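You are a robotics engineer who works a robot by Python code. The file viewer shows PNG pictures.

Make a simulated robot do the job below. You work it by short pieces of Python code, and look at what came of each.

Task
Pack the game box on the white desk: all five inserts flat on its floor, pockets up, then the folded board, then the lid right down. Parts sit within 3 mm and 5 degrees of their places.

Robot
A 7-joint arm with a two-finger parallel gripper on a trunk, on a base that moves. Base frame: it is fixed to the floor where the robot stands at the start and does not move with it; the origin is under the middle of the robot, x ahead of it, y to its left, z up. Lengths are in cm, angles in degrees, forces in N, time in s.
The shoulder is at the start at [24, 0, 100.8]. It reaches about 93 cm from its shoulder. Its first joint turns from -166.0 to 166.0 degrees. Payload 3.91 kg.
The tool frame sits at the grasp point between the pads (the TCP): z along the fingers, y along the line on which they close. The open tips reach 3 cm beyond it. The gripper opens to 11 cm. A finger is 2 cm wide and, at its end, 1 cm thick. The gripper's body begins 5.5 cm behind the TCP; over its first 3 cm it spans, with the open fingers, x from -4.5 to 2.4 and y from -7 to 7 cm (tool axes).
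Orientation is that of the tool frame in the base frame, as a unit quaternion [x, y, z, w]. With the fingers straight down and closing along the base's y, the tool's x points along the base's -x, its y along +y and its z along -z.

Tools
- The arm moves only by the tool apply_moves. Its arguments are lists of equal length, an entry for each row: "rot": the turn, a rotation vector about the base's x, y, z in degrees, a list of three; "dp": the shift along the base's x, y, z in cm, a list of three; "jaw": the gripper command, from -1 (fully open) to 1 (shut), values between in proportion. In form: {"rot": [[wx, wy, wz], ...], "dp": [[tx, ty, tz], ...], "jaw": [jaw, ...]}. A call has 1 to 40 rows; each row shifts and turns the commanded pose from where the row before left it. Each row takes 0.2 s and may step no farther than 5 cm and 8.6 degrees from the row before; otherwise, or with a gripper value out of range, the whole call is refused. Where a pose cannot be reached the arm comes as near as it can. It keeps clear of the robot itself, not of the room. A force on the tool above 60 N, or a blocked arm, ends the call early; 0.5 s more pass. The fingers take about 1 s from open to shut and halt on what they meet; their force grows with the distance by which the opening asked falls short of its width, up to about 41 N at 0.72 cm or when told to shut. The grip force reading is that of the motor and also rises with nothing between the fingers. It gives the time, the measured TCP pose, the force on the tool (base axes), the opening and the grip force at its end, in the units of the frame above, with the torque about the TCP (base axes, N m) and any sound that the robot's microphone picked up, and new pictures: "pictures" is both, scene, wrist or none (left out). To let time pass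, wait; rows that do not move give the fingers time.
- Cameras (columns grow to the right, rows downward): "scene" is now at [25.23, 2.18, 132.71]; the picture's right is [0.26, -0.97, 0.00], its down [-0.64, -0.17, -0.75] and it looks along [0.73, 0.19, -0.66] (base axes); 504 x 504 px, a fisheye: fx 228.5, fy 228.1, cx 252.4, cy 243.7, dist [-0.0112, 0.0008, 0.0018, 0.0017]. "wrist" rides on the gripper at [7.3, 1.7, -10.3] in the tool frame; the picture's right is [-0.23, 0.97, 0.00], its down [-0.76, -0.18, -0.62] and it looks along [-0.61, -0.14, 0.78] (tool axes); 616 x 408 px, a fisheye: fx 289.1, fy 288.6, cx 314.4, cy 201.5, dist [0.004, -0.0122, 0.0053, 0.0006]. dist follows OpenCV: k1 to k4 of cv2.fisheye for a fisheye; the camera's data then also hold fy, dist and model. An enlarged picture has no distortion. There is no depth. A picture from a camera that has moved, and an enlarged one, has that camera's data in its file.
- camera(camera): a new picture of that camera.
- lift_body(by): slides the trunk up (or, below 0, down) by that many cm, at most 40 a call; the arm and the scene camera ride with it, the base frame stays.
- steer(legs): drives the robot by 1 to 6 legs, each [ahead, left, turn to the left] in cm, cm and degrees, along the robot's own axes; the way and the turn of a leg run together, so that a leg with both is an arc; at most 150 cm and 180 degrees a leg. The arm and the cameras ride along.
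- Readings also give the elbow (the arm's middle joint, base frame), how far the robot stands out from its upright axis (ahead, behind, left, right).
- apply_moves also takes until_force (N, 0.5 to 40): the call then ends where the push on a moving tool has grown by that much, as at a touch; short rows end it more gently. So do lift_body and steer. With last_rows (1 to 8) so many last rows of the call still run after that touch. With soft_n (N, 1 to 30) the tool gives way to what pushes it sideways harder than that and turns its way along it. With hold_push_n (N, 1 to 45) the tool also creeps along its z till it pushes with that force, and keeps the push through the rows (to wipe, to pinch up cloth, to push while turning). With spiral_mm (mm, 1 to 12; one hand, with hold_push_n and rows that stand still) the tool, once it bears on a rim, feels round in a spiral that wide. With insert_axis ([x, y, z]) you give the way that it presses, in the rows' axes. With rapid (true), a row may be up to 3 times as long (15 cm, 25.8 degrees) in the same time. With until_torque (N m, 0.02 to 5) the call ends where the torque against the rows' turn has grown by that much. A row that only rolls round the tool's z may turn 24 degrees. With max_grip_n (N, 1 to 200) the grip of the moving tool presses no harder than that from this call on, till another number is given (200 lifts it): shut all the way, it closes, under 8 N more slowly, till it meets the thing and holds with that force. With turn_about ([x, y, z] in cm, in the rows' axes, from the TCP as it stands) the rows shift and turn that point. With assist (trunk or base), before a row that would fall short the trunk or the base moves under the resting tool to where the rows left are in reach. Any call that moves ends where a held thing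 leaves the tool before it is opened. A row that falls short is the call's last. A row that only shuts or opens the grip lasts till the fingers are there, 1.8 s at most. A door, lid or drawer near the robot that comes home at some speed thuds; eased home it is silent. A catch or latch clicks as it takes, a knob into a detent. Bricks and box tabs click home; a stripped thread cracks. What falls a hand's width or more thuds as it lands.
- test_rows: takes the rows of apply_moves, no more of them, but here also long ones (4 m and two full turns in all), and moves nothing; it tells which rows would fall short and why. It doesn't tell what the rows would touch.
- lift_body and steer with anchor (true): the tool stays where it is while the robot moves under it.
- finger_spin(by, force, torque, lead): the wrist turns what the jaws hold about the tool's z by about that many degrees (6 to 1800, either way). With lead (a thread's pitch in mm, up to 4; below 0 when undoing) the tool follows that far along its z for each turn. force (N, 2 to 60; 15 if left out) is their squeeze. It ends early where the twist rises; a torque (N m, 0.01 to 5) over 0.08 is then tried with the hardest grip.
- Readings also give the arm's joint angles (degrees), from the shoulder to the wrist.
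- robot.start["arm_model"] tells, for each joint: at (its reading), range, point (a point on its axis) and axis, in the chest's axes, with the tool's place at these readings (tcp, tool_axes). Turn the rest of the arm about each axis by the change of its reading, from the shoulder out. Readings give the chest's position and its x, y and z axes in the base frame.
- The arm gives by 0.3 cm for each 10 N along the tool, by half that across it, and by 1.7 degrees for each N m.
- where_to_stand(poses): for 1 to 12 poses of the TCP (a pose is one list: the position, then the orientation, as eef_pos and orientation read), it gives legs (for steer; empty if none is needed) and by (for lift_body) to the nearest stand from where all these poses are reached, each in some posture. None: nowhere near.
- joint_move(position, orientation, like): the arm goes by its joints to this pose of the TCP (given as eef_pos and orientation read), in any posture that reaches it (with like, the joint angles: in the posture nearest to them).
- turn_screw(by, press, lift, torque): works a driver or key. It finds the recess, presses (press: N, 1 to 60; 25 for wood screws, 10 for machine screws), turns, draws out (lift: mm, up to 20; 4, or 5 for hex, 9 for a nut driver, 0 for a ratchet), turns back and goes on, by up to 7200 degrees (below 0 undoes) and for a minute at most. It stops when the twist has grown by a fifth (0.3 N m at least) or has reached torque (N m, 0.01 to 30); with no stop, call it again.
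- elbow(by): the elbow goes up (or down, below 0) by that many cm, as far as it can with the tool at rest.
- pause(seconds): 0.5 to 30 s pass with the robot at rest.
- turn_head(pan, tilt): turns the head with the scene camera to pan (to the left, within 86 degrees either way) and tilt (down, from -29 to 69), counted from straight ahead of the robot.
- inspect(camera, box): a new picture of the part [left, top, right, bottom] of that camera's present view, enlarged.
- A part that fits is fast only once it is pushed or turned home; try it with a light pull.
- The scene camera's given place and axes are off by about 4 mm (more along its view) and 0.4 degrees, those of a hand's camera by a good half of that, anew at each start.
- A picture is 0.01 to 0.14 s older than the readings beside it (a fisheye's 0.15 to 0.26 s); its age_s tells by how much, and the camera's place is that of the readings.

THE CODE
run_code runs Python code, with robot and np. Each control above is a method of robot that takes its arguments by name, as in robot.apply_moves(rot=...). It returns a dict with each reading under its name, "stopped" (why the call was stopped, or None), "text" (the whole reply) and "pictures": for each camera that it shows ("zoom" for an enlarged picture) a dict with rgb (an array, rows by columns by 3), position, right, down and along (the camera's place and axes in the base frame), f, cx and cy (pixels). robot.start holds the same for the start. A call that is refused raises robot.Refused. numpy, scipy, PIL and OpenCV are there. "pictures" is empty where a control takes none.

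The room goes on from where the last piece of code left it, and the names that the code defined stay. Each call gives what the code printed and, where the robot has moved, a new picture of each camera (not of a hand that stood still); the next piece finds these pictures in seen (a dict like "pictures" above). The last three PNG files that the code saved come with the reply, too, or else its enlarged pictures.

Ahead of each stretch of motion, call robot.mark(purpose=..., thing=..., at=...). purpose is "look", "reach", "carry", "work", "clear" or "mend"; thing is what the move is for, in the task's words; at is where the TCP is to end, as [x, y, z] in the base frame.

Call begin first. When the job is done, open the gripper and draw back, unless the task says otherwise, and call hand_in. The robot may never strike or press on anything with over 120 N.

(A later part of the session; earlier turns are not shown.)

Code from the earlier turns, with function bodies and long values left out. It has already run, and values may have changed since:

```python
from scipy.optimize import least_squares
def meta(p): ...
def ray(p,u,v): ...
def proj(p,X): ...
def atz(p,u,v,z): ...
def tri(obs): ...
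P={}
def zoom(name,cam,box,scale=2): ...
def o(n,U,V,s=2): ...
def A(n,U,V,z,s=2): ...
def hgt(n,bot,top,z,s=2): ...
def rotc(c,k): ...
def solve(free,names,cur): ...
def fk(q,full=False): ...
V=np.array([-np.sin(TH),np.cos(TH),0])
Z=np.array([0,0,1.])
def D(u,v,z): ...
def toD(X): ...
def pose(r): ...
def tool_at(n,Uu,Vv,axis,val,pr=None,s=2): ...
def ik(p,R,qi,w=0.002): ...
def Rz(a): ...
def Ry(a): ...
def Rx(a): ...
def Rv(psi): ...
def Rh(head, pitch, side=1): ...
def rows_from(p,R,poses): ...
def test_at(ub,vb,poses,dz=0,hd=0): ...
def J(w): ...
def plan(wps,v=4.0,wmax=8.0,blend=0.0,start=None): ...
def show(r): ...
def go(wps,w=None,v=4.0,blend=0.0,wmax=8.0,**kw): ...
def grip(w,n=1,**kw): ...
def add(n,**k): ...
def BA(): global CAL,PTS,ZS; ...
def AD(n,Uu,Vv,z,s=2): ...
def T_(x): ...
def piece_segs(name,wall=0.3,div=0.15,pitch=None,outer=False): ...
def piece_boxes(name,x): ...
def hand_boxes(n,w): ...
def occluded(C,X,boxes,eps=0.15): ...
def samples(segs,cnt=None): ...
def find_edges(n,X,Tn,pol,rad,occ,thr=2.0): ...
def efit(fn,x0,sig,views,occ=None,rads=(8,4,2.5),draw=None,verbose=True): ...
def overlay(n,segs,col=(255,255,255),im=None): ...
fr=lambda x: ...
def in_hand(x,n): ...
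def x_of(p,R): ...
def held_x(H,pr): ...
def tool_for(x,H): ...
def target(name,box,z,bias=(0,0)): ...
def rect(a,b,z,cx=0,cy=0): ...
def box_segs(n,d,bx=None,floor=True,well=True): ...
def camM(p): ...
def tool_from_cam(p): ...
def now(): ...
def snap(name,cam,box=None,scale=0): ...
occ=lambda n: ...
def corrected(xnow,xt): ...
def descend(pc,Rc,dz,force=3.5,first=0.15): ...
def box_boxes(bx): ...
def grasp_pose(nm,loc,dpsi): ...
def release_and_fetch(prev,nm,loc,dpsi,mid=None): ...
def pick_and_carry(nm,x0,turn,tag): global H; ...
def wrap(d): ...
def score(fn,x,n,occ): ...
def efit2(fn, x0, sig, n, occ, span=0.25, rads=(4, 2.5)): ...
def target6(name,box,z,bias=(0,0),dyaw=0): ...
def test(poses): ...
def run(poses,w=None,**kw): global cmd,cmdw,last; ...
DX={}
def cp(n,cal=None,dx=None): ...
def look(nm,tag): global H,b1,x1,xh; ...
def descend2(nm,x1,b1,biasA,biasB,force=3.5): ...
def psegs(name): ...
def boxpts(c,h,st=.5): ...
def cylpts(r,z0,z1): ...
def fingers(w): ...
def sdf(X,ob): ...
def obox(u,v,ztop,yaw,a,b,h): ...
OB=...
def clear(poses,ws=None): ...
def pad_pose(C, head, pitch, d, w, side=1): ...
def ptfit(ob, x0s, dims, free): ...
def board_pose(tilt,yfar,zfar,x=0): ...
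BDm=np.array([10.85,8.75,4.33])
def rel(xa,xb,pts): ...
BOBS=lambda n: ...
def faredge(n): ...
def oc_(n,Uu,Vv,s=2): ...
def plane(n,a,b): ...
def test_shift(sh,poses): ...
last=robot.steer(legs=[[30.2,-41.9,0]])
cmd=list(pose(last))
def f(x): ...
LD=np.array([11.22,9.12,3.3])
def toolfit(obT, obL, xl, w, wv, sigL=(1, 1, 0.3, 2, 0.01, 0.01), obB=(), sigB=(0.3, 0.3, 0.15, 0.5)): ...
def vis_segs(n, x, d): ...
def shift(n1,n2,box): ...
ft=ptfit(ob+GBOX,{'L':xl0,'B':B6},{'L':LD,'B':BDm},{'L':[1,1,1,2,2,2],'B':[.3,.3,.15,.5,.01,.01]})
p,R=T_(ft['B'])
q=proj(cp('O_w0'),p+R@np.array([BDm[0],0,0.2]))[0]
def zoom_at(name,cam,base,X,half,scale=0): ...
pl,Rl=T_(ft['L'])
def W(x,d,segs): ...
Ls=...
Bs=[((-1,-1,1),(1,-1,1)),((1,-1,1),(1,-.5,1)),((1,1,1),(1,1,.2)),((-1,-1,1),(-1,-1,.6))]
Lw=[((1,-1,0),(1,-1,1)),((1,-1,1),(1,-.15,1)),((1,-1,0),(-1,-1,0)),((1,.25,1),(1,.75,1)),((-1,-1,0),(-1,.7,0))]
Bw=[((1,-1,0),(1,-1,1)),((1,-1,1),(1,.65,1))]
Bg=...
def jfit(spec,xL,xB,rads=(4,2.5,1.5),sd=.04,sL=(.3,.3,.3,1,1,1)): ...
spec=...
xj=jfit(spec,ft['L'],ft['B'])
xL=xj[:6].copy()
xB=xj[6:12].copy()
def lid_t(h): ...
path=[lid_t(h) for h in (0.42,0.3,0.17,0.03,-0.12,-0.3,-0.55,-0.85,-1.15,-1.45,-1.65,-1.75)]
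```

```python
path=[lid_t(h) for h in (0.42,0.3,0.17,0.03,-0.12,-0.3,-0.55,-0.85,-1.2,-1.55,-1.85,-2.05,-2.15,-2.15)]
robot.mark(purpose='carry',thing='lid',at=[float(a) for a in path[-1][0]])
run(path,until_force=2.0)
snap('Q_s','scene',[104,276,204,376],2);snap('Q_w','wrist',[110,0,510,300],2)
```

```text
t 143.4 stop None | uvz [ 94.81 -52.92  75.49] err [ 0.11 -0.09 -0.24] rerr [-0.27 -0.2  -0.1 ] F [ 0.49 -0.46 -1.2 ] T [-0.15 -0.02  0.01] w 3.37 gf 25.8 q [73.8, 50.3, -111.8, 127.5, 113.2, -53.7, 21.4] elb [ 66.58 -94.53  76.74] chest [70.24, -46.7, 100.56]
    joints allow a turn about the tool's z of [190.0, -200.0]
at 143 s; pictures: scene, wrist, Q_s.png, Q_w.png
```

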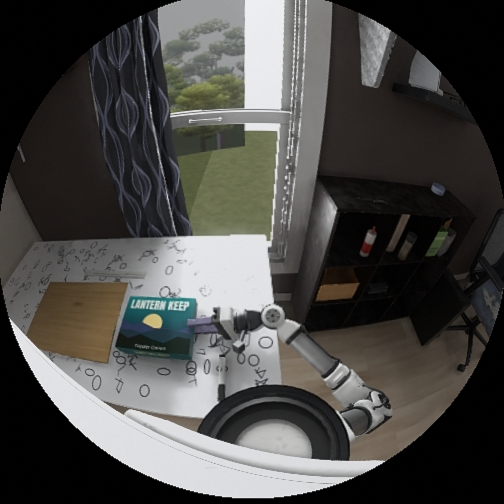

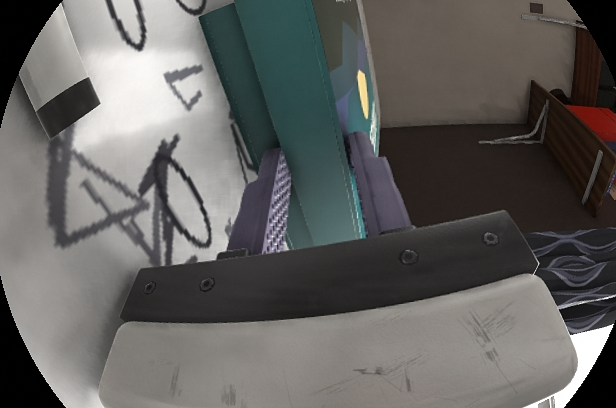

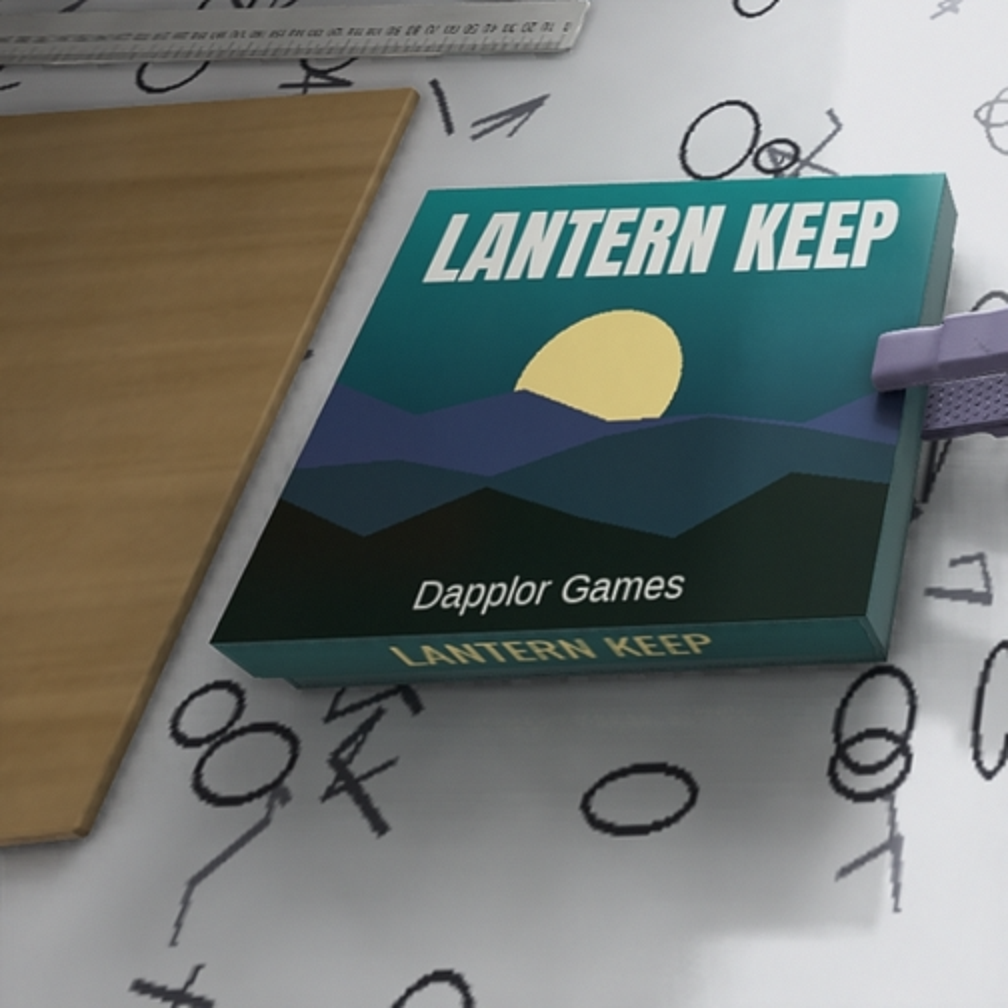

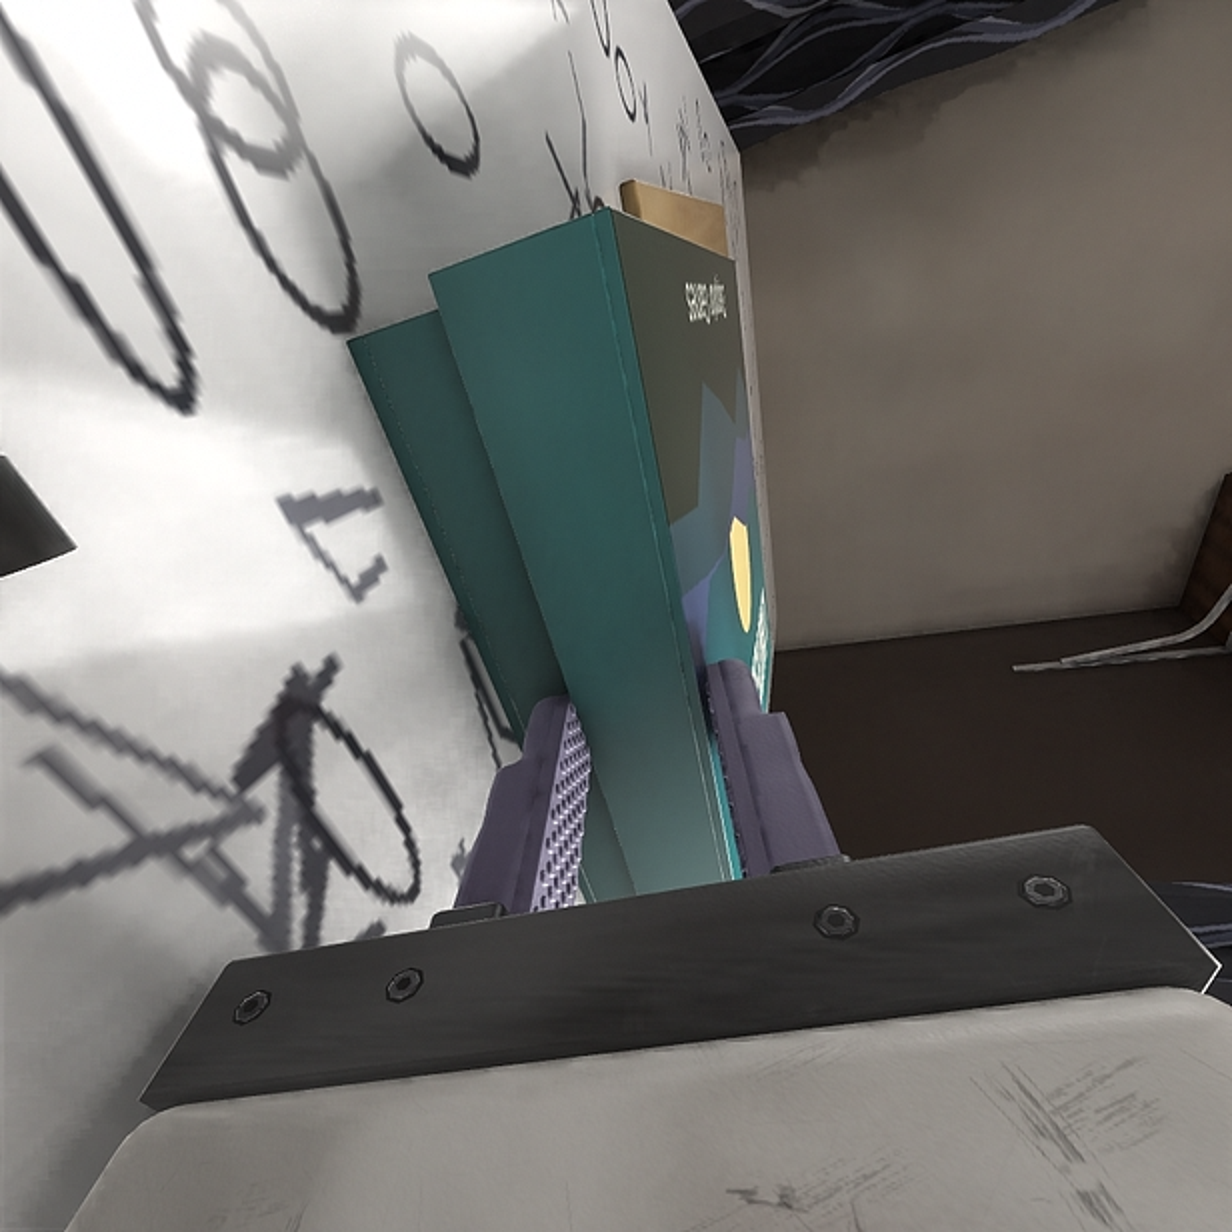

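```python
p0,R0=cmd[0].copy(),cmd[1].copy()
p1=p0-2.0*R0[:,2];p2=p0-3.6*R0[:,2]+1.2*Z
robot.mark(purpose='clear',thing='lid',at=[float(a) for a in p2])
rows=[(p0,R0)]*2+plan([(p1,R0),(p2,R0)],v=1.3,blend=.4)+[(p2,R0)]
clear(rows,4.4)
run(rows,4.4)
snap('R_s','scene',[104,276,204,376],2);snap('R_w','wrist',[110,0,510,300],2)
```

```text
{('body', 'desk'): (0.92, 0), ('body', 'pen'): (2.89, 0), ('fing', 'desk'): (1.29, 0), ('fing', 'box'): (0.13, 0)}
t 145.6 stop None | uvz [ 94.87 -56.45  77.52] err [ 0.12 -0.1  -0.16] rerr [-0.35 -0.28 -0.18] F [-0.1   0.03 -0.2 ] T [-0.    0.02  0.03] w 4.39 gf 0.1 q [77.3, 52.2, -108.6, 128.2, 117.7, -58.2, 20.6] elb [ 65.01 -95.84  77.65] chest [70.23, -46.7, 100.56]
    joints allow a turn about the tool's z of [190.0, -200.0]
at 146 s; pictures: scene, wrist, R_s.png, R_w.png
```

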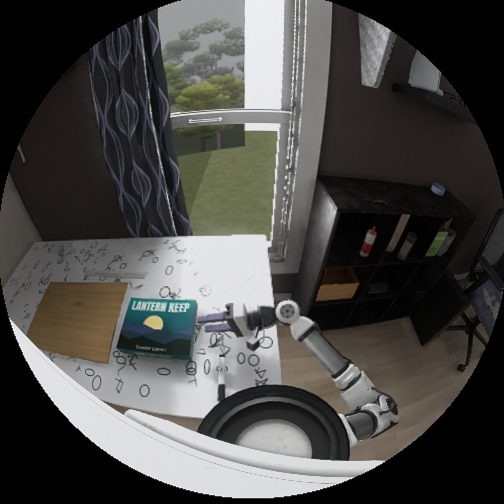

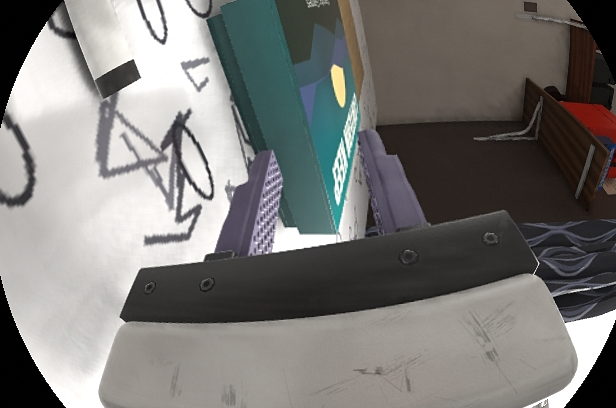

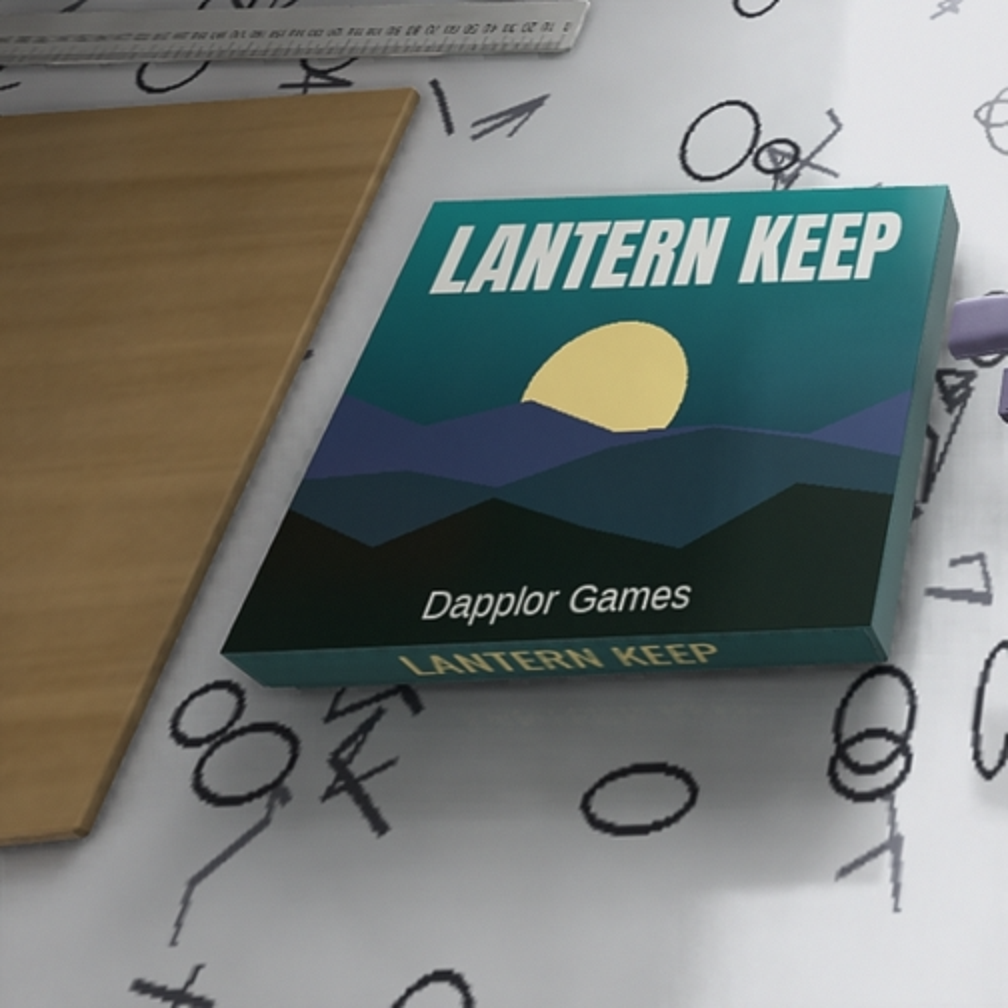

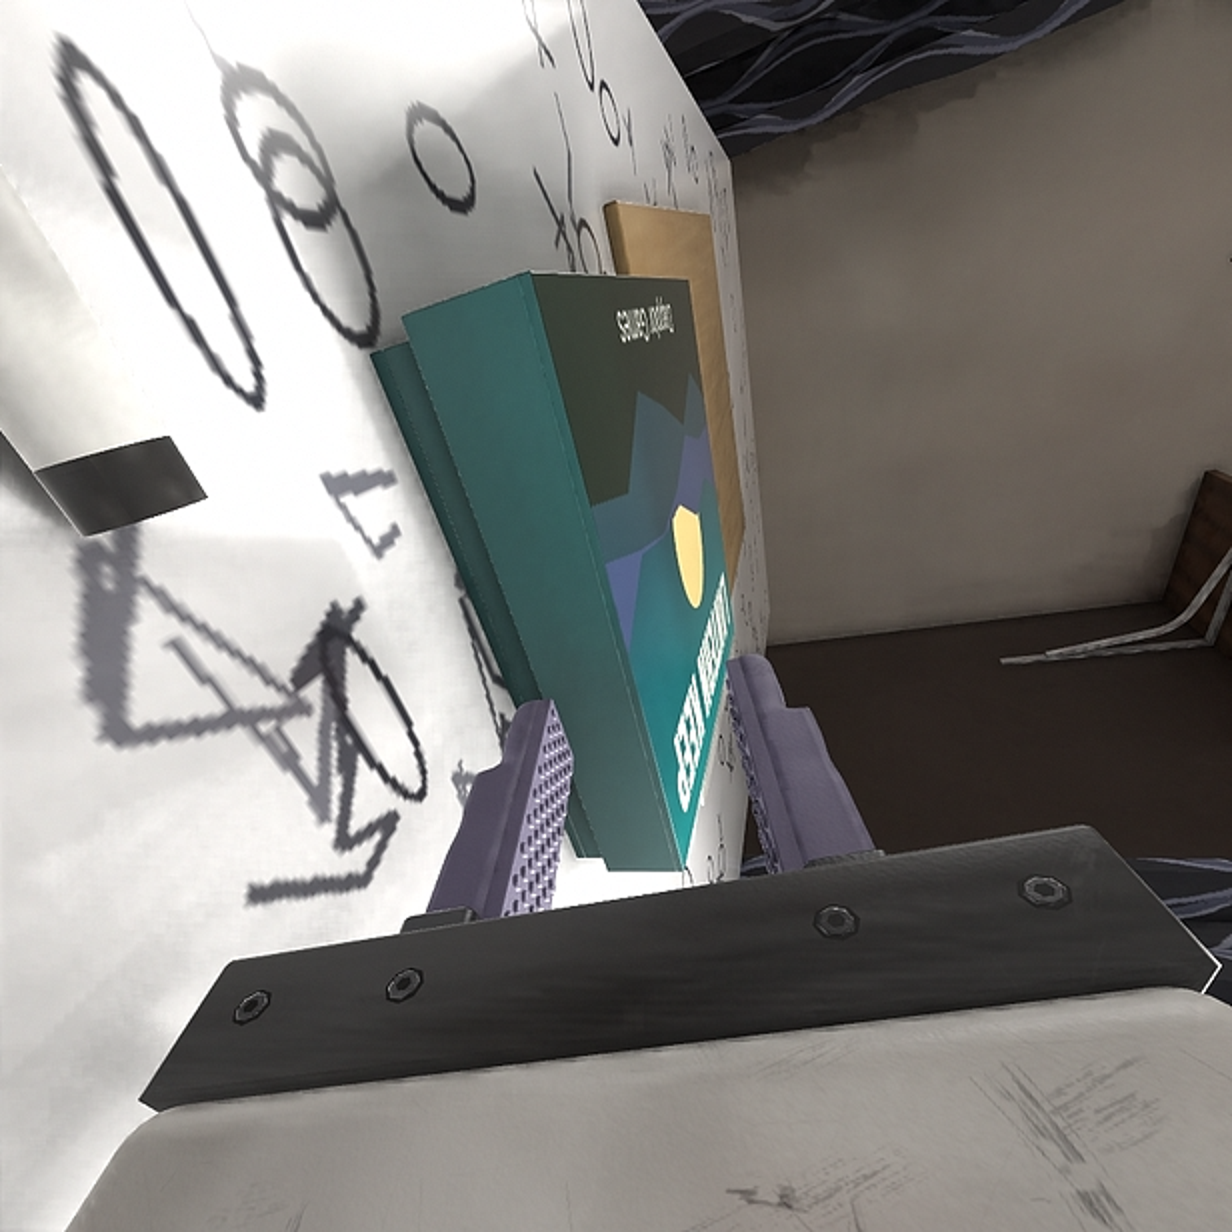

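```python
ob2=[('R_s','L',(-1,1,0),435,202),('R_s','L',(1,1,0),948,185),('R_s','L',(-1,-1,0),220,653),('R_s','L',(1,-1,0),870,625),('R_s','L',(-1,-1,1),268,687),('R_s','L',(1,1,1),960,224),
('R_w','L',(1,-1,1),401,317),('R_w','L',(1,-1,0),529,270),('R_w','L',(-1,-1,0),689,280),('R_w','L',(1,1,0),683,872),('R_w','L',(1,1,1),607,870),('R_w','B',(1,-1,1),370,354),('R_w','B',(1,1,1),577,858)]
f2=ptfit(ob2,{'L':xB+[0,0,.3,0,0,0],'B':xB},{'L':LD,'B':BDm},{'L':[1,1,1,2,2,2],'B':[.1,.1,.15,.2,.01,.01]})
snap('R_w0','wrist');pl,Rl=T_(f2['L'])
zoom_at('R_w2','wrist','R_w0',pl+Rl@np.array([11,-9,-2.3]),60,2)
zoom_at('R_w3','wrist','R_w0',pl+Rl@np.array([11,7,-2.3]),52,2)
Lw2=[((1,-1,0),(1,-1,1)),((1,-1,1),(1,-.1,1)),((1,-1,0),(-1,-1,0)),((-1,-1,0),(-1,.7,0)),((1,1,0),(1,1,1)),((1,-1,0),(1,1,0))]
Bw2=[((1,-1,.78),(1,-1,1)),((1,-1,1),(1,.1,1)),((1,.8,1),(1,1,1)),((1,1,.78),(1,1,1))]
xk=jfit([('R_s','s',Ls+[((-1,-1,1),(1,-1,1)),((1,-1,1),(1,1,1))],[])]+[(n,'w',Lw2,Bw2) for n in('R_w','R_w2','R_w3')],f2['L'],f2['B'],sd=.02)
print('lid top over desk',xk[2]-(xk[8]-xk[17]),'skirt over desk',xk[2]-xk[14]-(xk[8]-xk[17]))
```

```text
res [[0.2, -0.2], [0.2, -1.0], [1.0, 0.3], [0.5, -0.4], [-2.2, -0.2], [0.3, 1.5], [-1.2, -0.3], [0.8, 0.4], [-0.7, 0.4], [0.8, -1.2], [-0.0, 0.8], [-0.1, -0.4], [0.2, -0.3]]
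{'L': array([ 94.59, -39.36,  75.56,   0.9 ,  -0.07,  -0.16]), 'B': array([ 94.58, -39.32,  75.24,   1.16,   0.  ,  -0.  ]), 'scene': array([-0.03,  0.02,  0.06,  0.05,  0.03,  0.01]), 'wrist': array([-0.06, -0.02, -0.02, -0.22, -0.12,  0.18])}
R_s {0: 0.02, 1: 0.05, 2: 0.19, 3: 0.01, 4: 0.81, 5: -0.32, 6: 0.51, 7: -0.24, 8: -0.52, 9: 0.08}
R_w {0: -0.02, 1: -0.14, 2: 0.18, 3: -0.01, 4: -0.2, 5: -0.41, 6: -0.22, 7: -0.12, 8: -0.13, 9: -0.17}
R_w2 {0: -0.11, 1: 0.03, 2: -1.21, 5: 0.03, 6: 0.01, 7: 0.03}
R_w3 {4: 0.03, 5: 1.1, 8: 0.03, 9: 0.07}
L [94.607, -39.394, 75.639, 0.895, 0.167, -0.003] B [94.59, -39.301, 75.259, 1.176, 0.0, -0.002] dims [11.211, 9.13, 3.282, 10.85, 8.75, 4.33] ['s', 'w'] [[-0.02  0.06  0.03  0.04 -0.02 -0.02]
 [ 0.01 -0.03 -0.03 -0.03  0.1   0.26]]
[[11.25, -9.17, -2.934], [11.339, 9.09, -2.933], [-11.083, 9.2, -2.868], [-11.173, -9.06, -2.869], [0.083, 0.015, -2.901]]
overhang [[0.4, 0.42], [0.489, 0.34], [0.233, 0.45], [0.323, 0.31]]
lid top over desk 4.71039065756095 skirt over desk 1.4287512183648516
at 146 s; pictures: R_w2.png, R_w3.png
```

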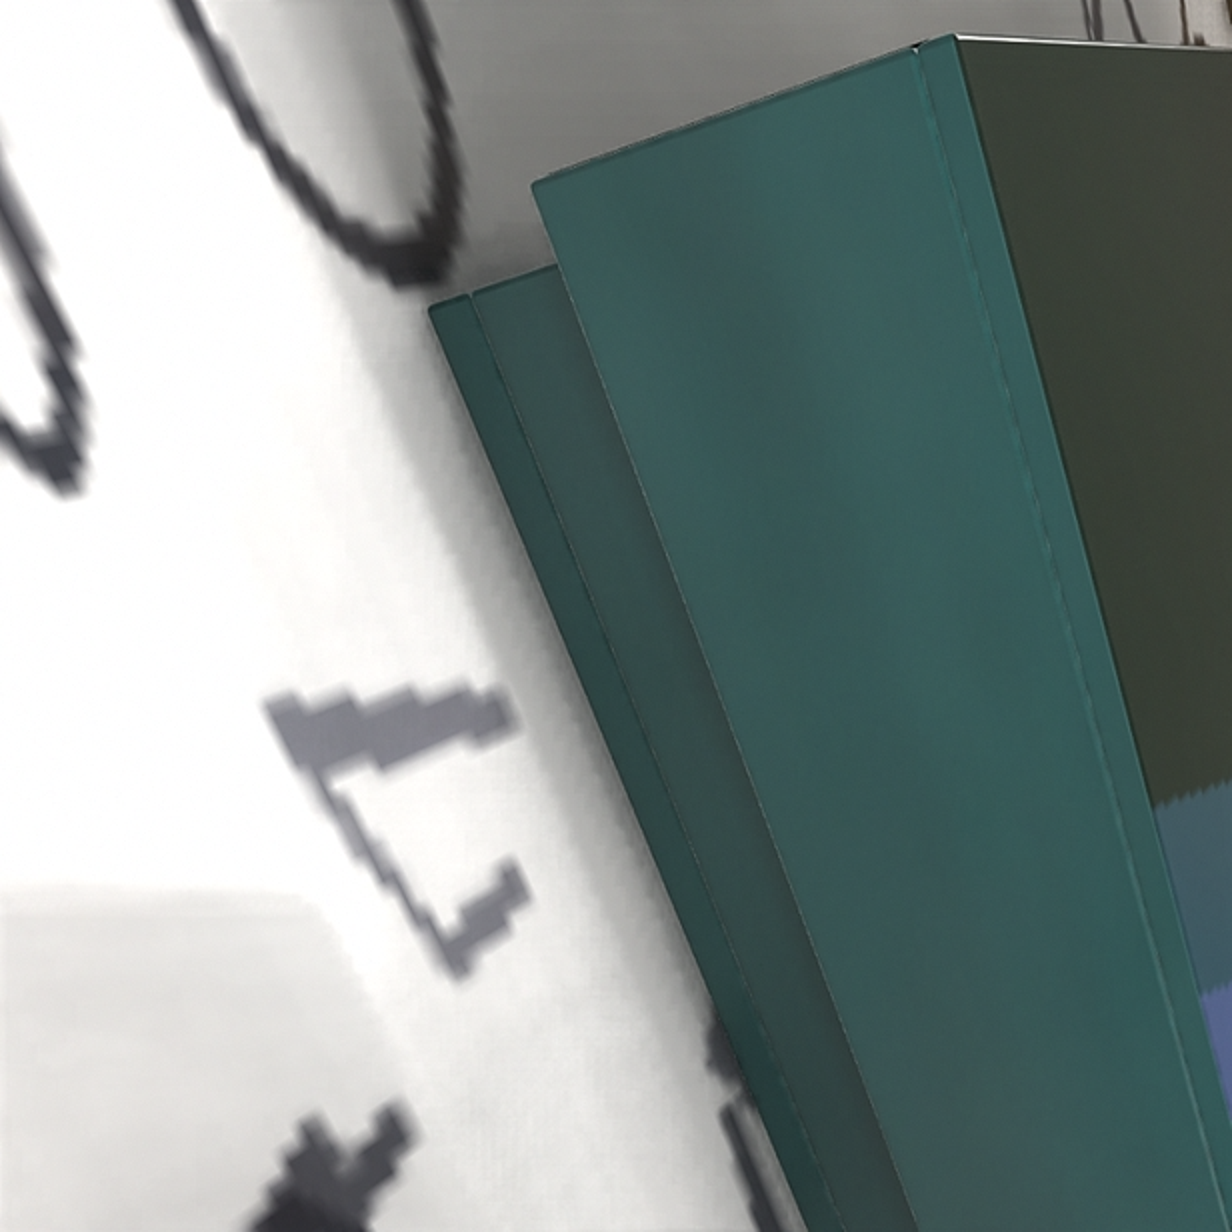

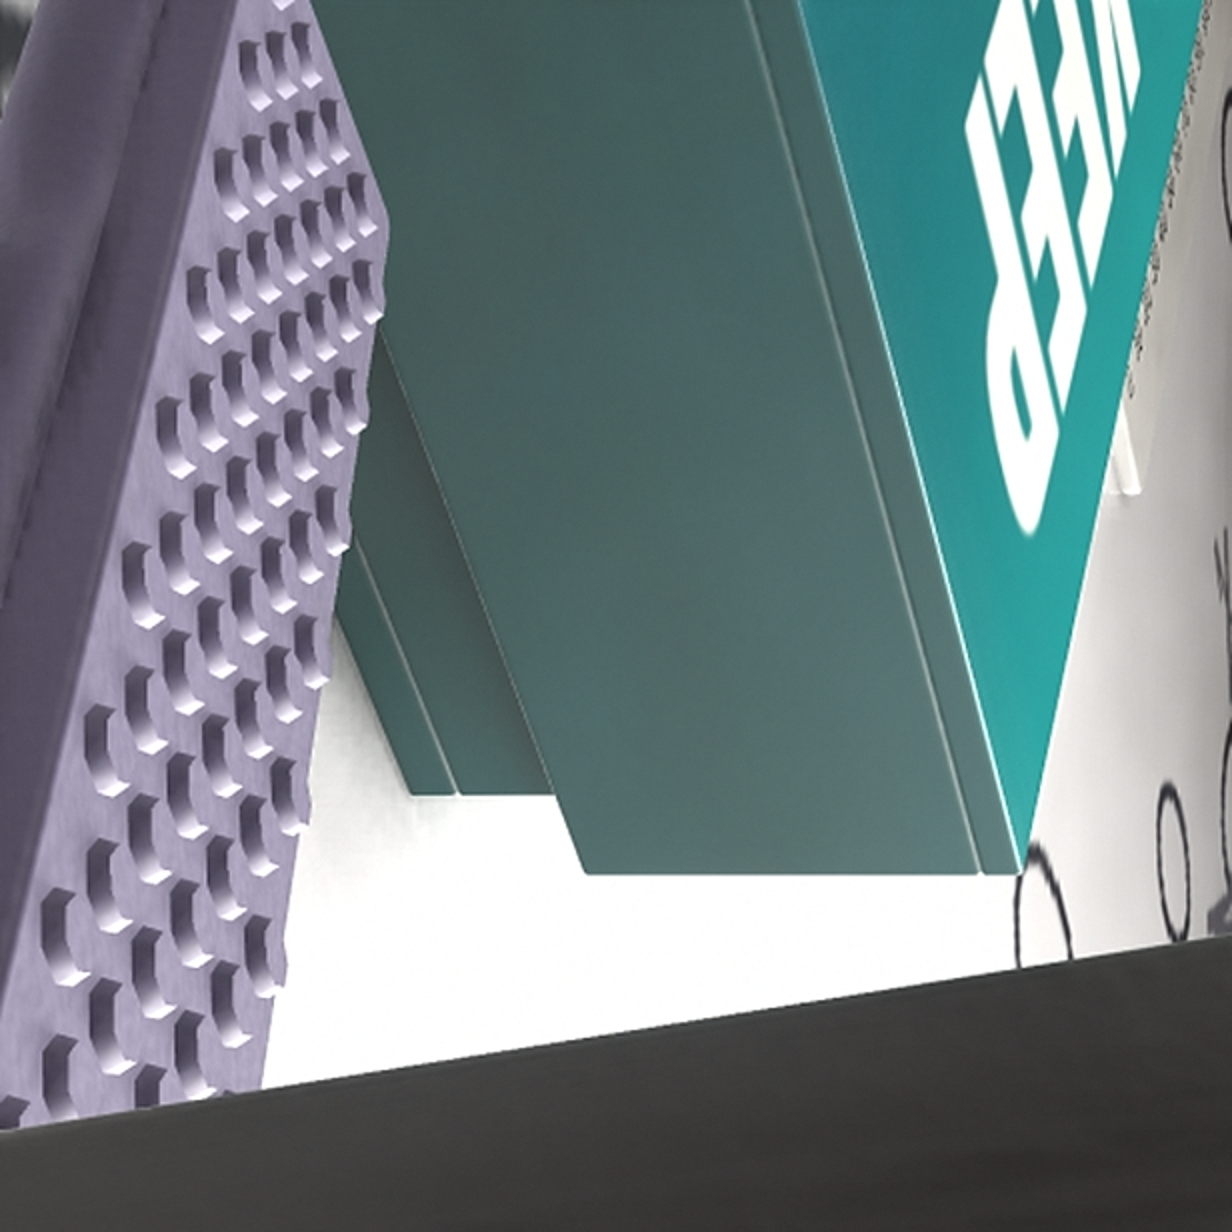

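```python
Rp=Rh(91,60,-1)
ztop=75.4
tipc=D(94.5,-39.4,ztop)
pc=tipc-3.25*Rp[:,2]+0.4*Z
wps=[(cmd[0]+5.5*Z+1.0*V,Rh(91,25,-1)),(pc+4.5*Z-3*V,Rh(91,52,-1)),(pc+1.0*Z,Rp)]
rows=plan(wps,v=3.5,wmax=7,blend=.7)
ws=list(np.maximum(0,np.linspace(3.6,-2,len(rows))))
clear(rows,4.4);clear([(pc,Rp)],0);print(len(rows),toD(pc));test(rows+[(pc-.8*Z,Rp)])
print([round(float(sdf(p+fingers(min(4.4,w+1.5) if w>0 else 0)@R.T,OB['box']).min()),1) for (p,R),w in zip(rows,ws)])
```

```text
{('fing', 'box'): (0.42, 8)}
{('fing', 'box'): (0.52, 0)}
9 [ 94.53 -41.02  78.61]
every row is in reach
[3.7, 4.1, 4.6, 4.4, 4.6, 4.6, 4.1, 2.5, 1.5]
at 146 s; pictures: scene, wrist
```

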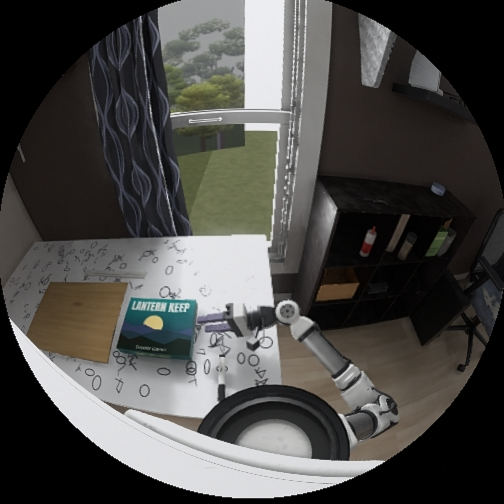

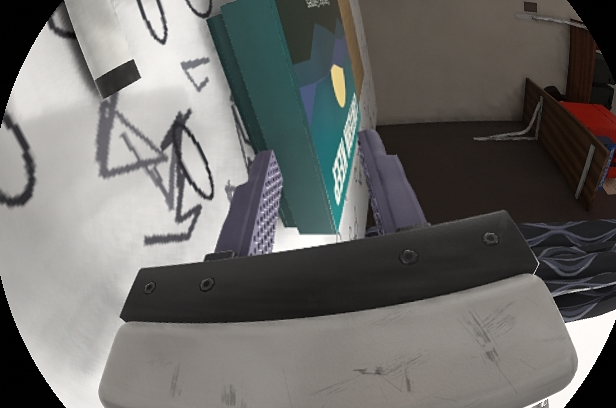

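```python
robot.mark(purpose='reach',thing='lid',at=[float(a) for a in rows[-1][0]])
run(rows,ws)
if not last['stopped']:
    robot.mark(purpose='work',thing='lid',at=[float(a) for a in pc-.3*Z])
    run([(pc+h*Z,Rp) for h in(.6,.3,.1,-.05,-.2,-.35,-.5,-.65,-.8)],until_force=7)
snap('S_s','scene',[104,276,204,376],2)
print('lid shift px',shift('R_s','S_s',(410,570,700,630)),'desk',shift('R_s','S_s',(160,690,420,840)))
```

```text
t 147.8 stop None | uvz [ 94.69 -40.99  79.46] err [ 0.17  0.03 -0.15] rerr [-0.3   0.19 -0.03] F [-0.15 -0.16 -0.3 ] T [-0.01  0.01 -0.01] w 0.01 gf 32.0 q [21.6, 88.0, -95.1, 131.9, 83.4, -58.0, 93.5] elb [ 93.77 -87.38  99.2 ] chest [70.23, -46.71, 100.59]
    joints allow a turn about the tool's z of [80.0, -260.0]
t 149.4 stop stopped in row 5: the force on the tool changed by as much as was asked; the commanded pose now lies on the row's line, as far along as the tool got | uvz [ 94.58 -41.14  78.66] err [ 0.05 -0.12  0.85] rerr [-0.22 -0.04 -0.09] F [-0.04  0.22  2.6 ] T [-0.02  0.03  0.01] w 0.01 gf 31.7 q [21.7, 87.4, -96.6, 131.8, 82.1, -57.0, 93.4] elb [ 93.78 -87.32  98.95] chest [70.18, -46.7, 100.95]
    joints allow a turn about the tool's z of [80.0, -260.0]
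    stopped in row 5 the force on the tool changed by as much as was asked; the commanded pose now lies on the row's line, as far along as the tool got
lid shift px [2.79 3.41] desk [3.62 2.9 ]
at 149 s; pictures: scene, wrist, S_s.png
```

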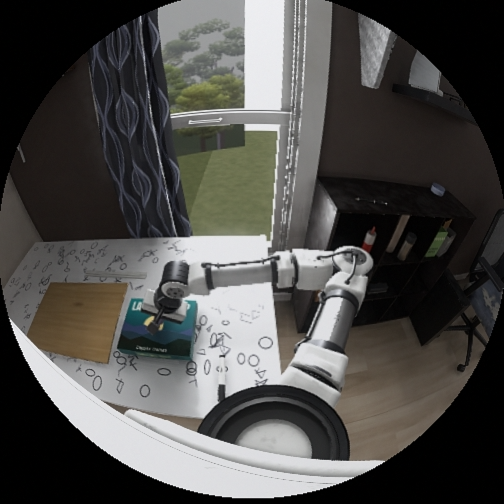

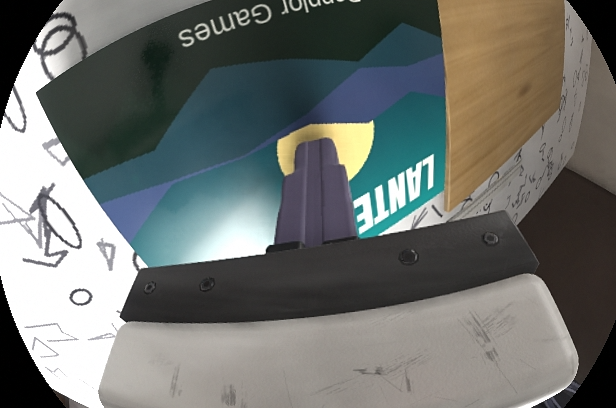

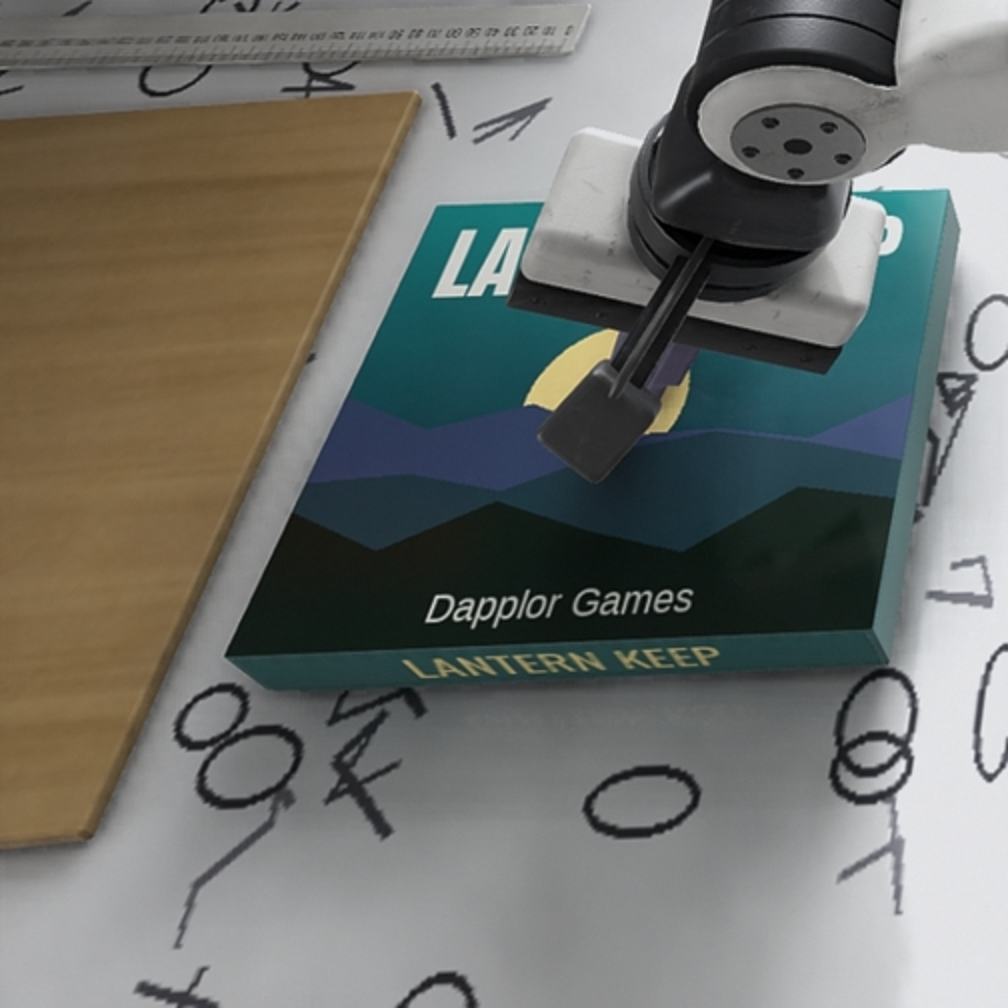

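```python
pe=cmd[0]+16*Z-17*V
rows=plan([(cmd[0]+6*Z-1.5*V,Rp),(pe,Rp)],v=3.8,blend=.7);rows+=[rows[-1]]
ws=[0,0]+[11]*(len(rows)-2)
robot.mark(purpose='clear',thing='lid',at=[float(a) for a in pe])
run(rows,ws)
snap('T_s','scene',[104,276,204,376],2);snap('T_all','scene',[10,190,290,470],2)
```

```text
t 151.7 stop None | uvz [ 94.45 -58.11  94.53] err [-0.07 -0.09 -0.13] rerr [-0.11 -0.09  0.01] F [-0.34 -0.42  0.2 ] T [ 0.02 -0.03 -0.02] w 11.0 gf 0.0 q [51.2, 90.5, -68.5, 136.2, 116.6, -76.3, 69.5] elb [ 80.16 -99.65 102.37] chest [70.19, -46.68, 100.99]
    joints allow a turn about the tool's z of [120.0, -250.0]
at 152 s; pictures: scene, wrist, T_s.png, T_all.png
```

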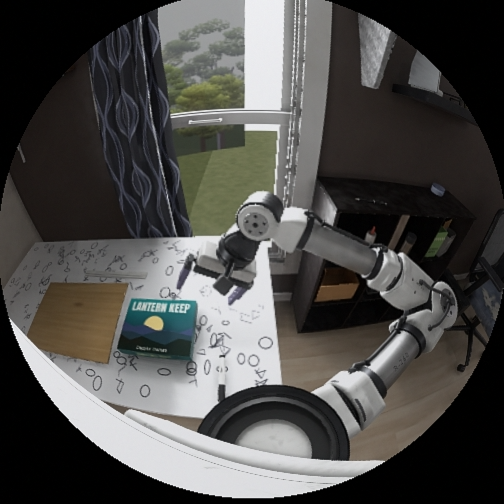

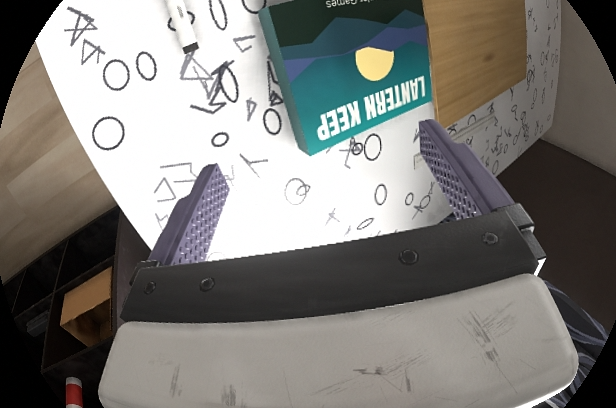

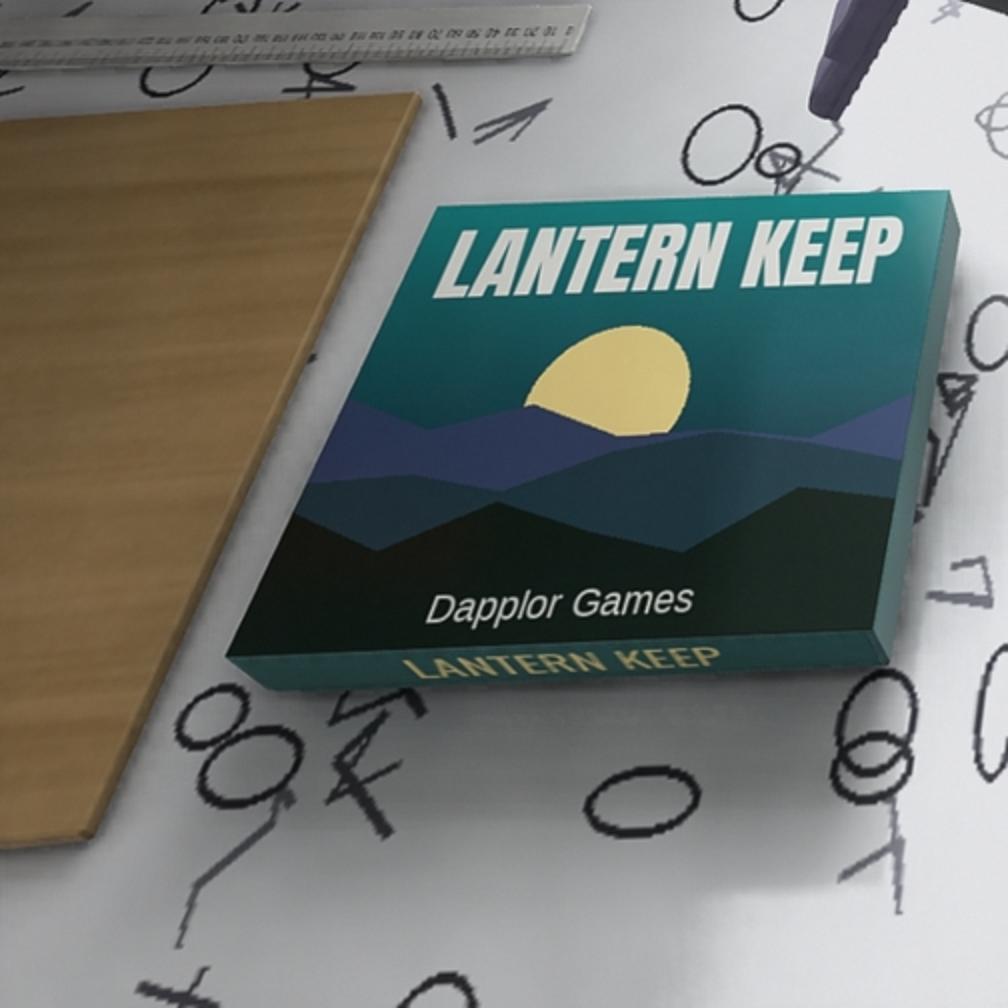

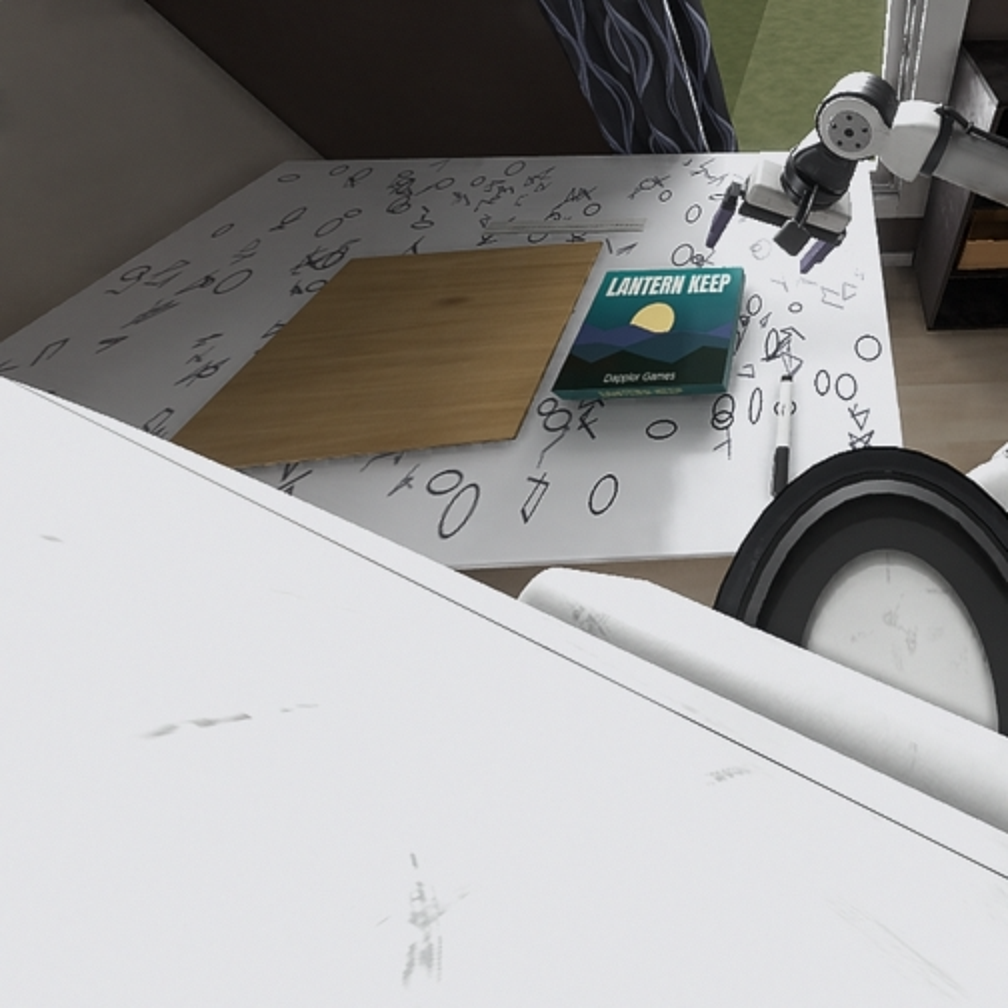

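Request:
hand_in()

```text
Handed in.
```

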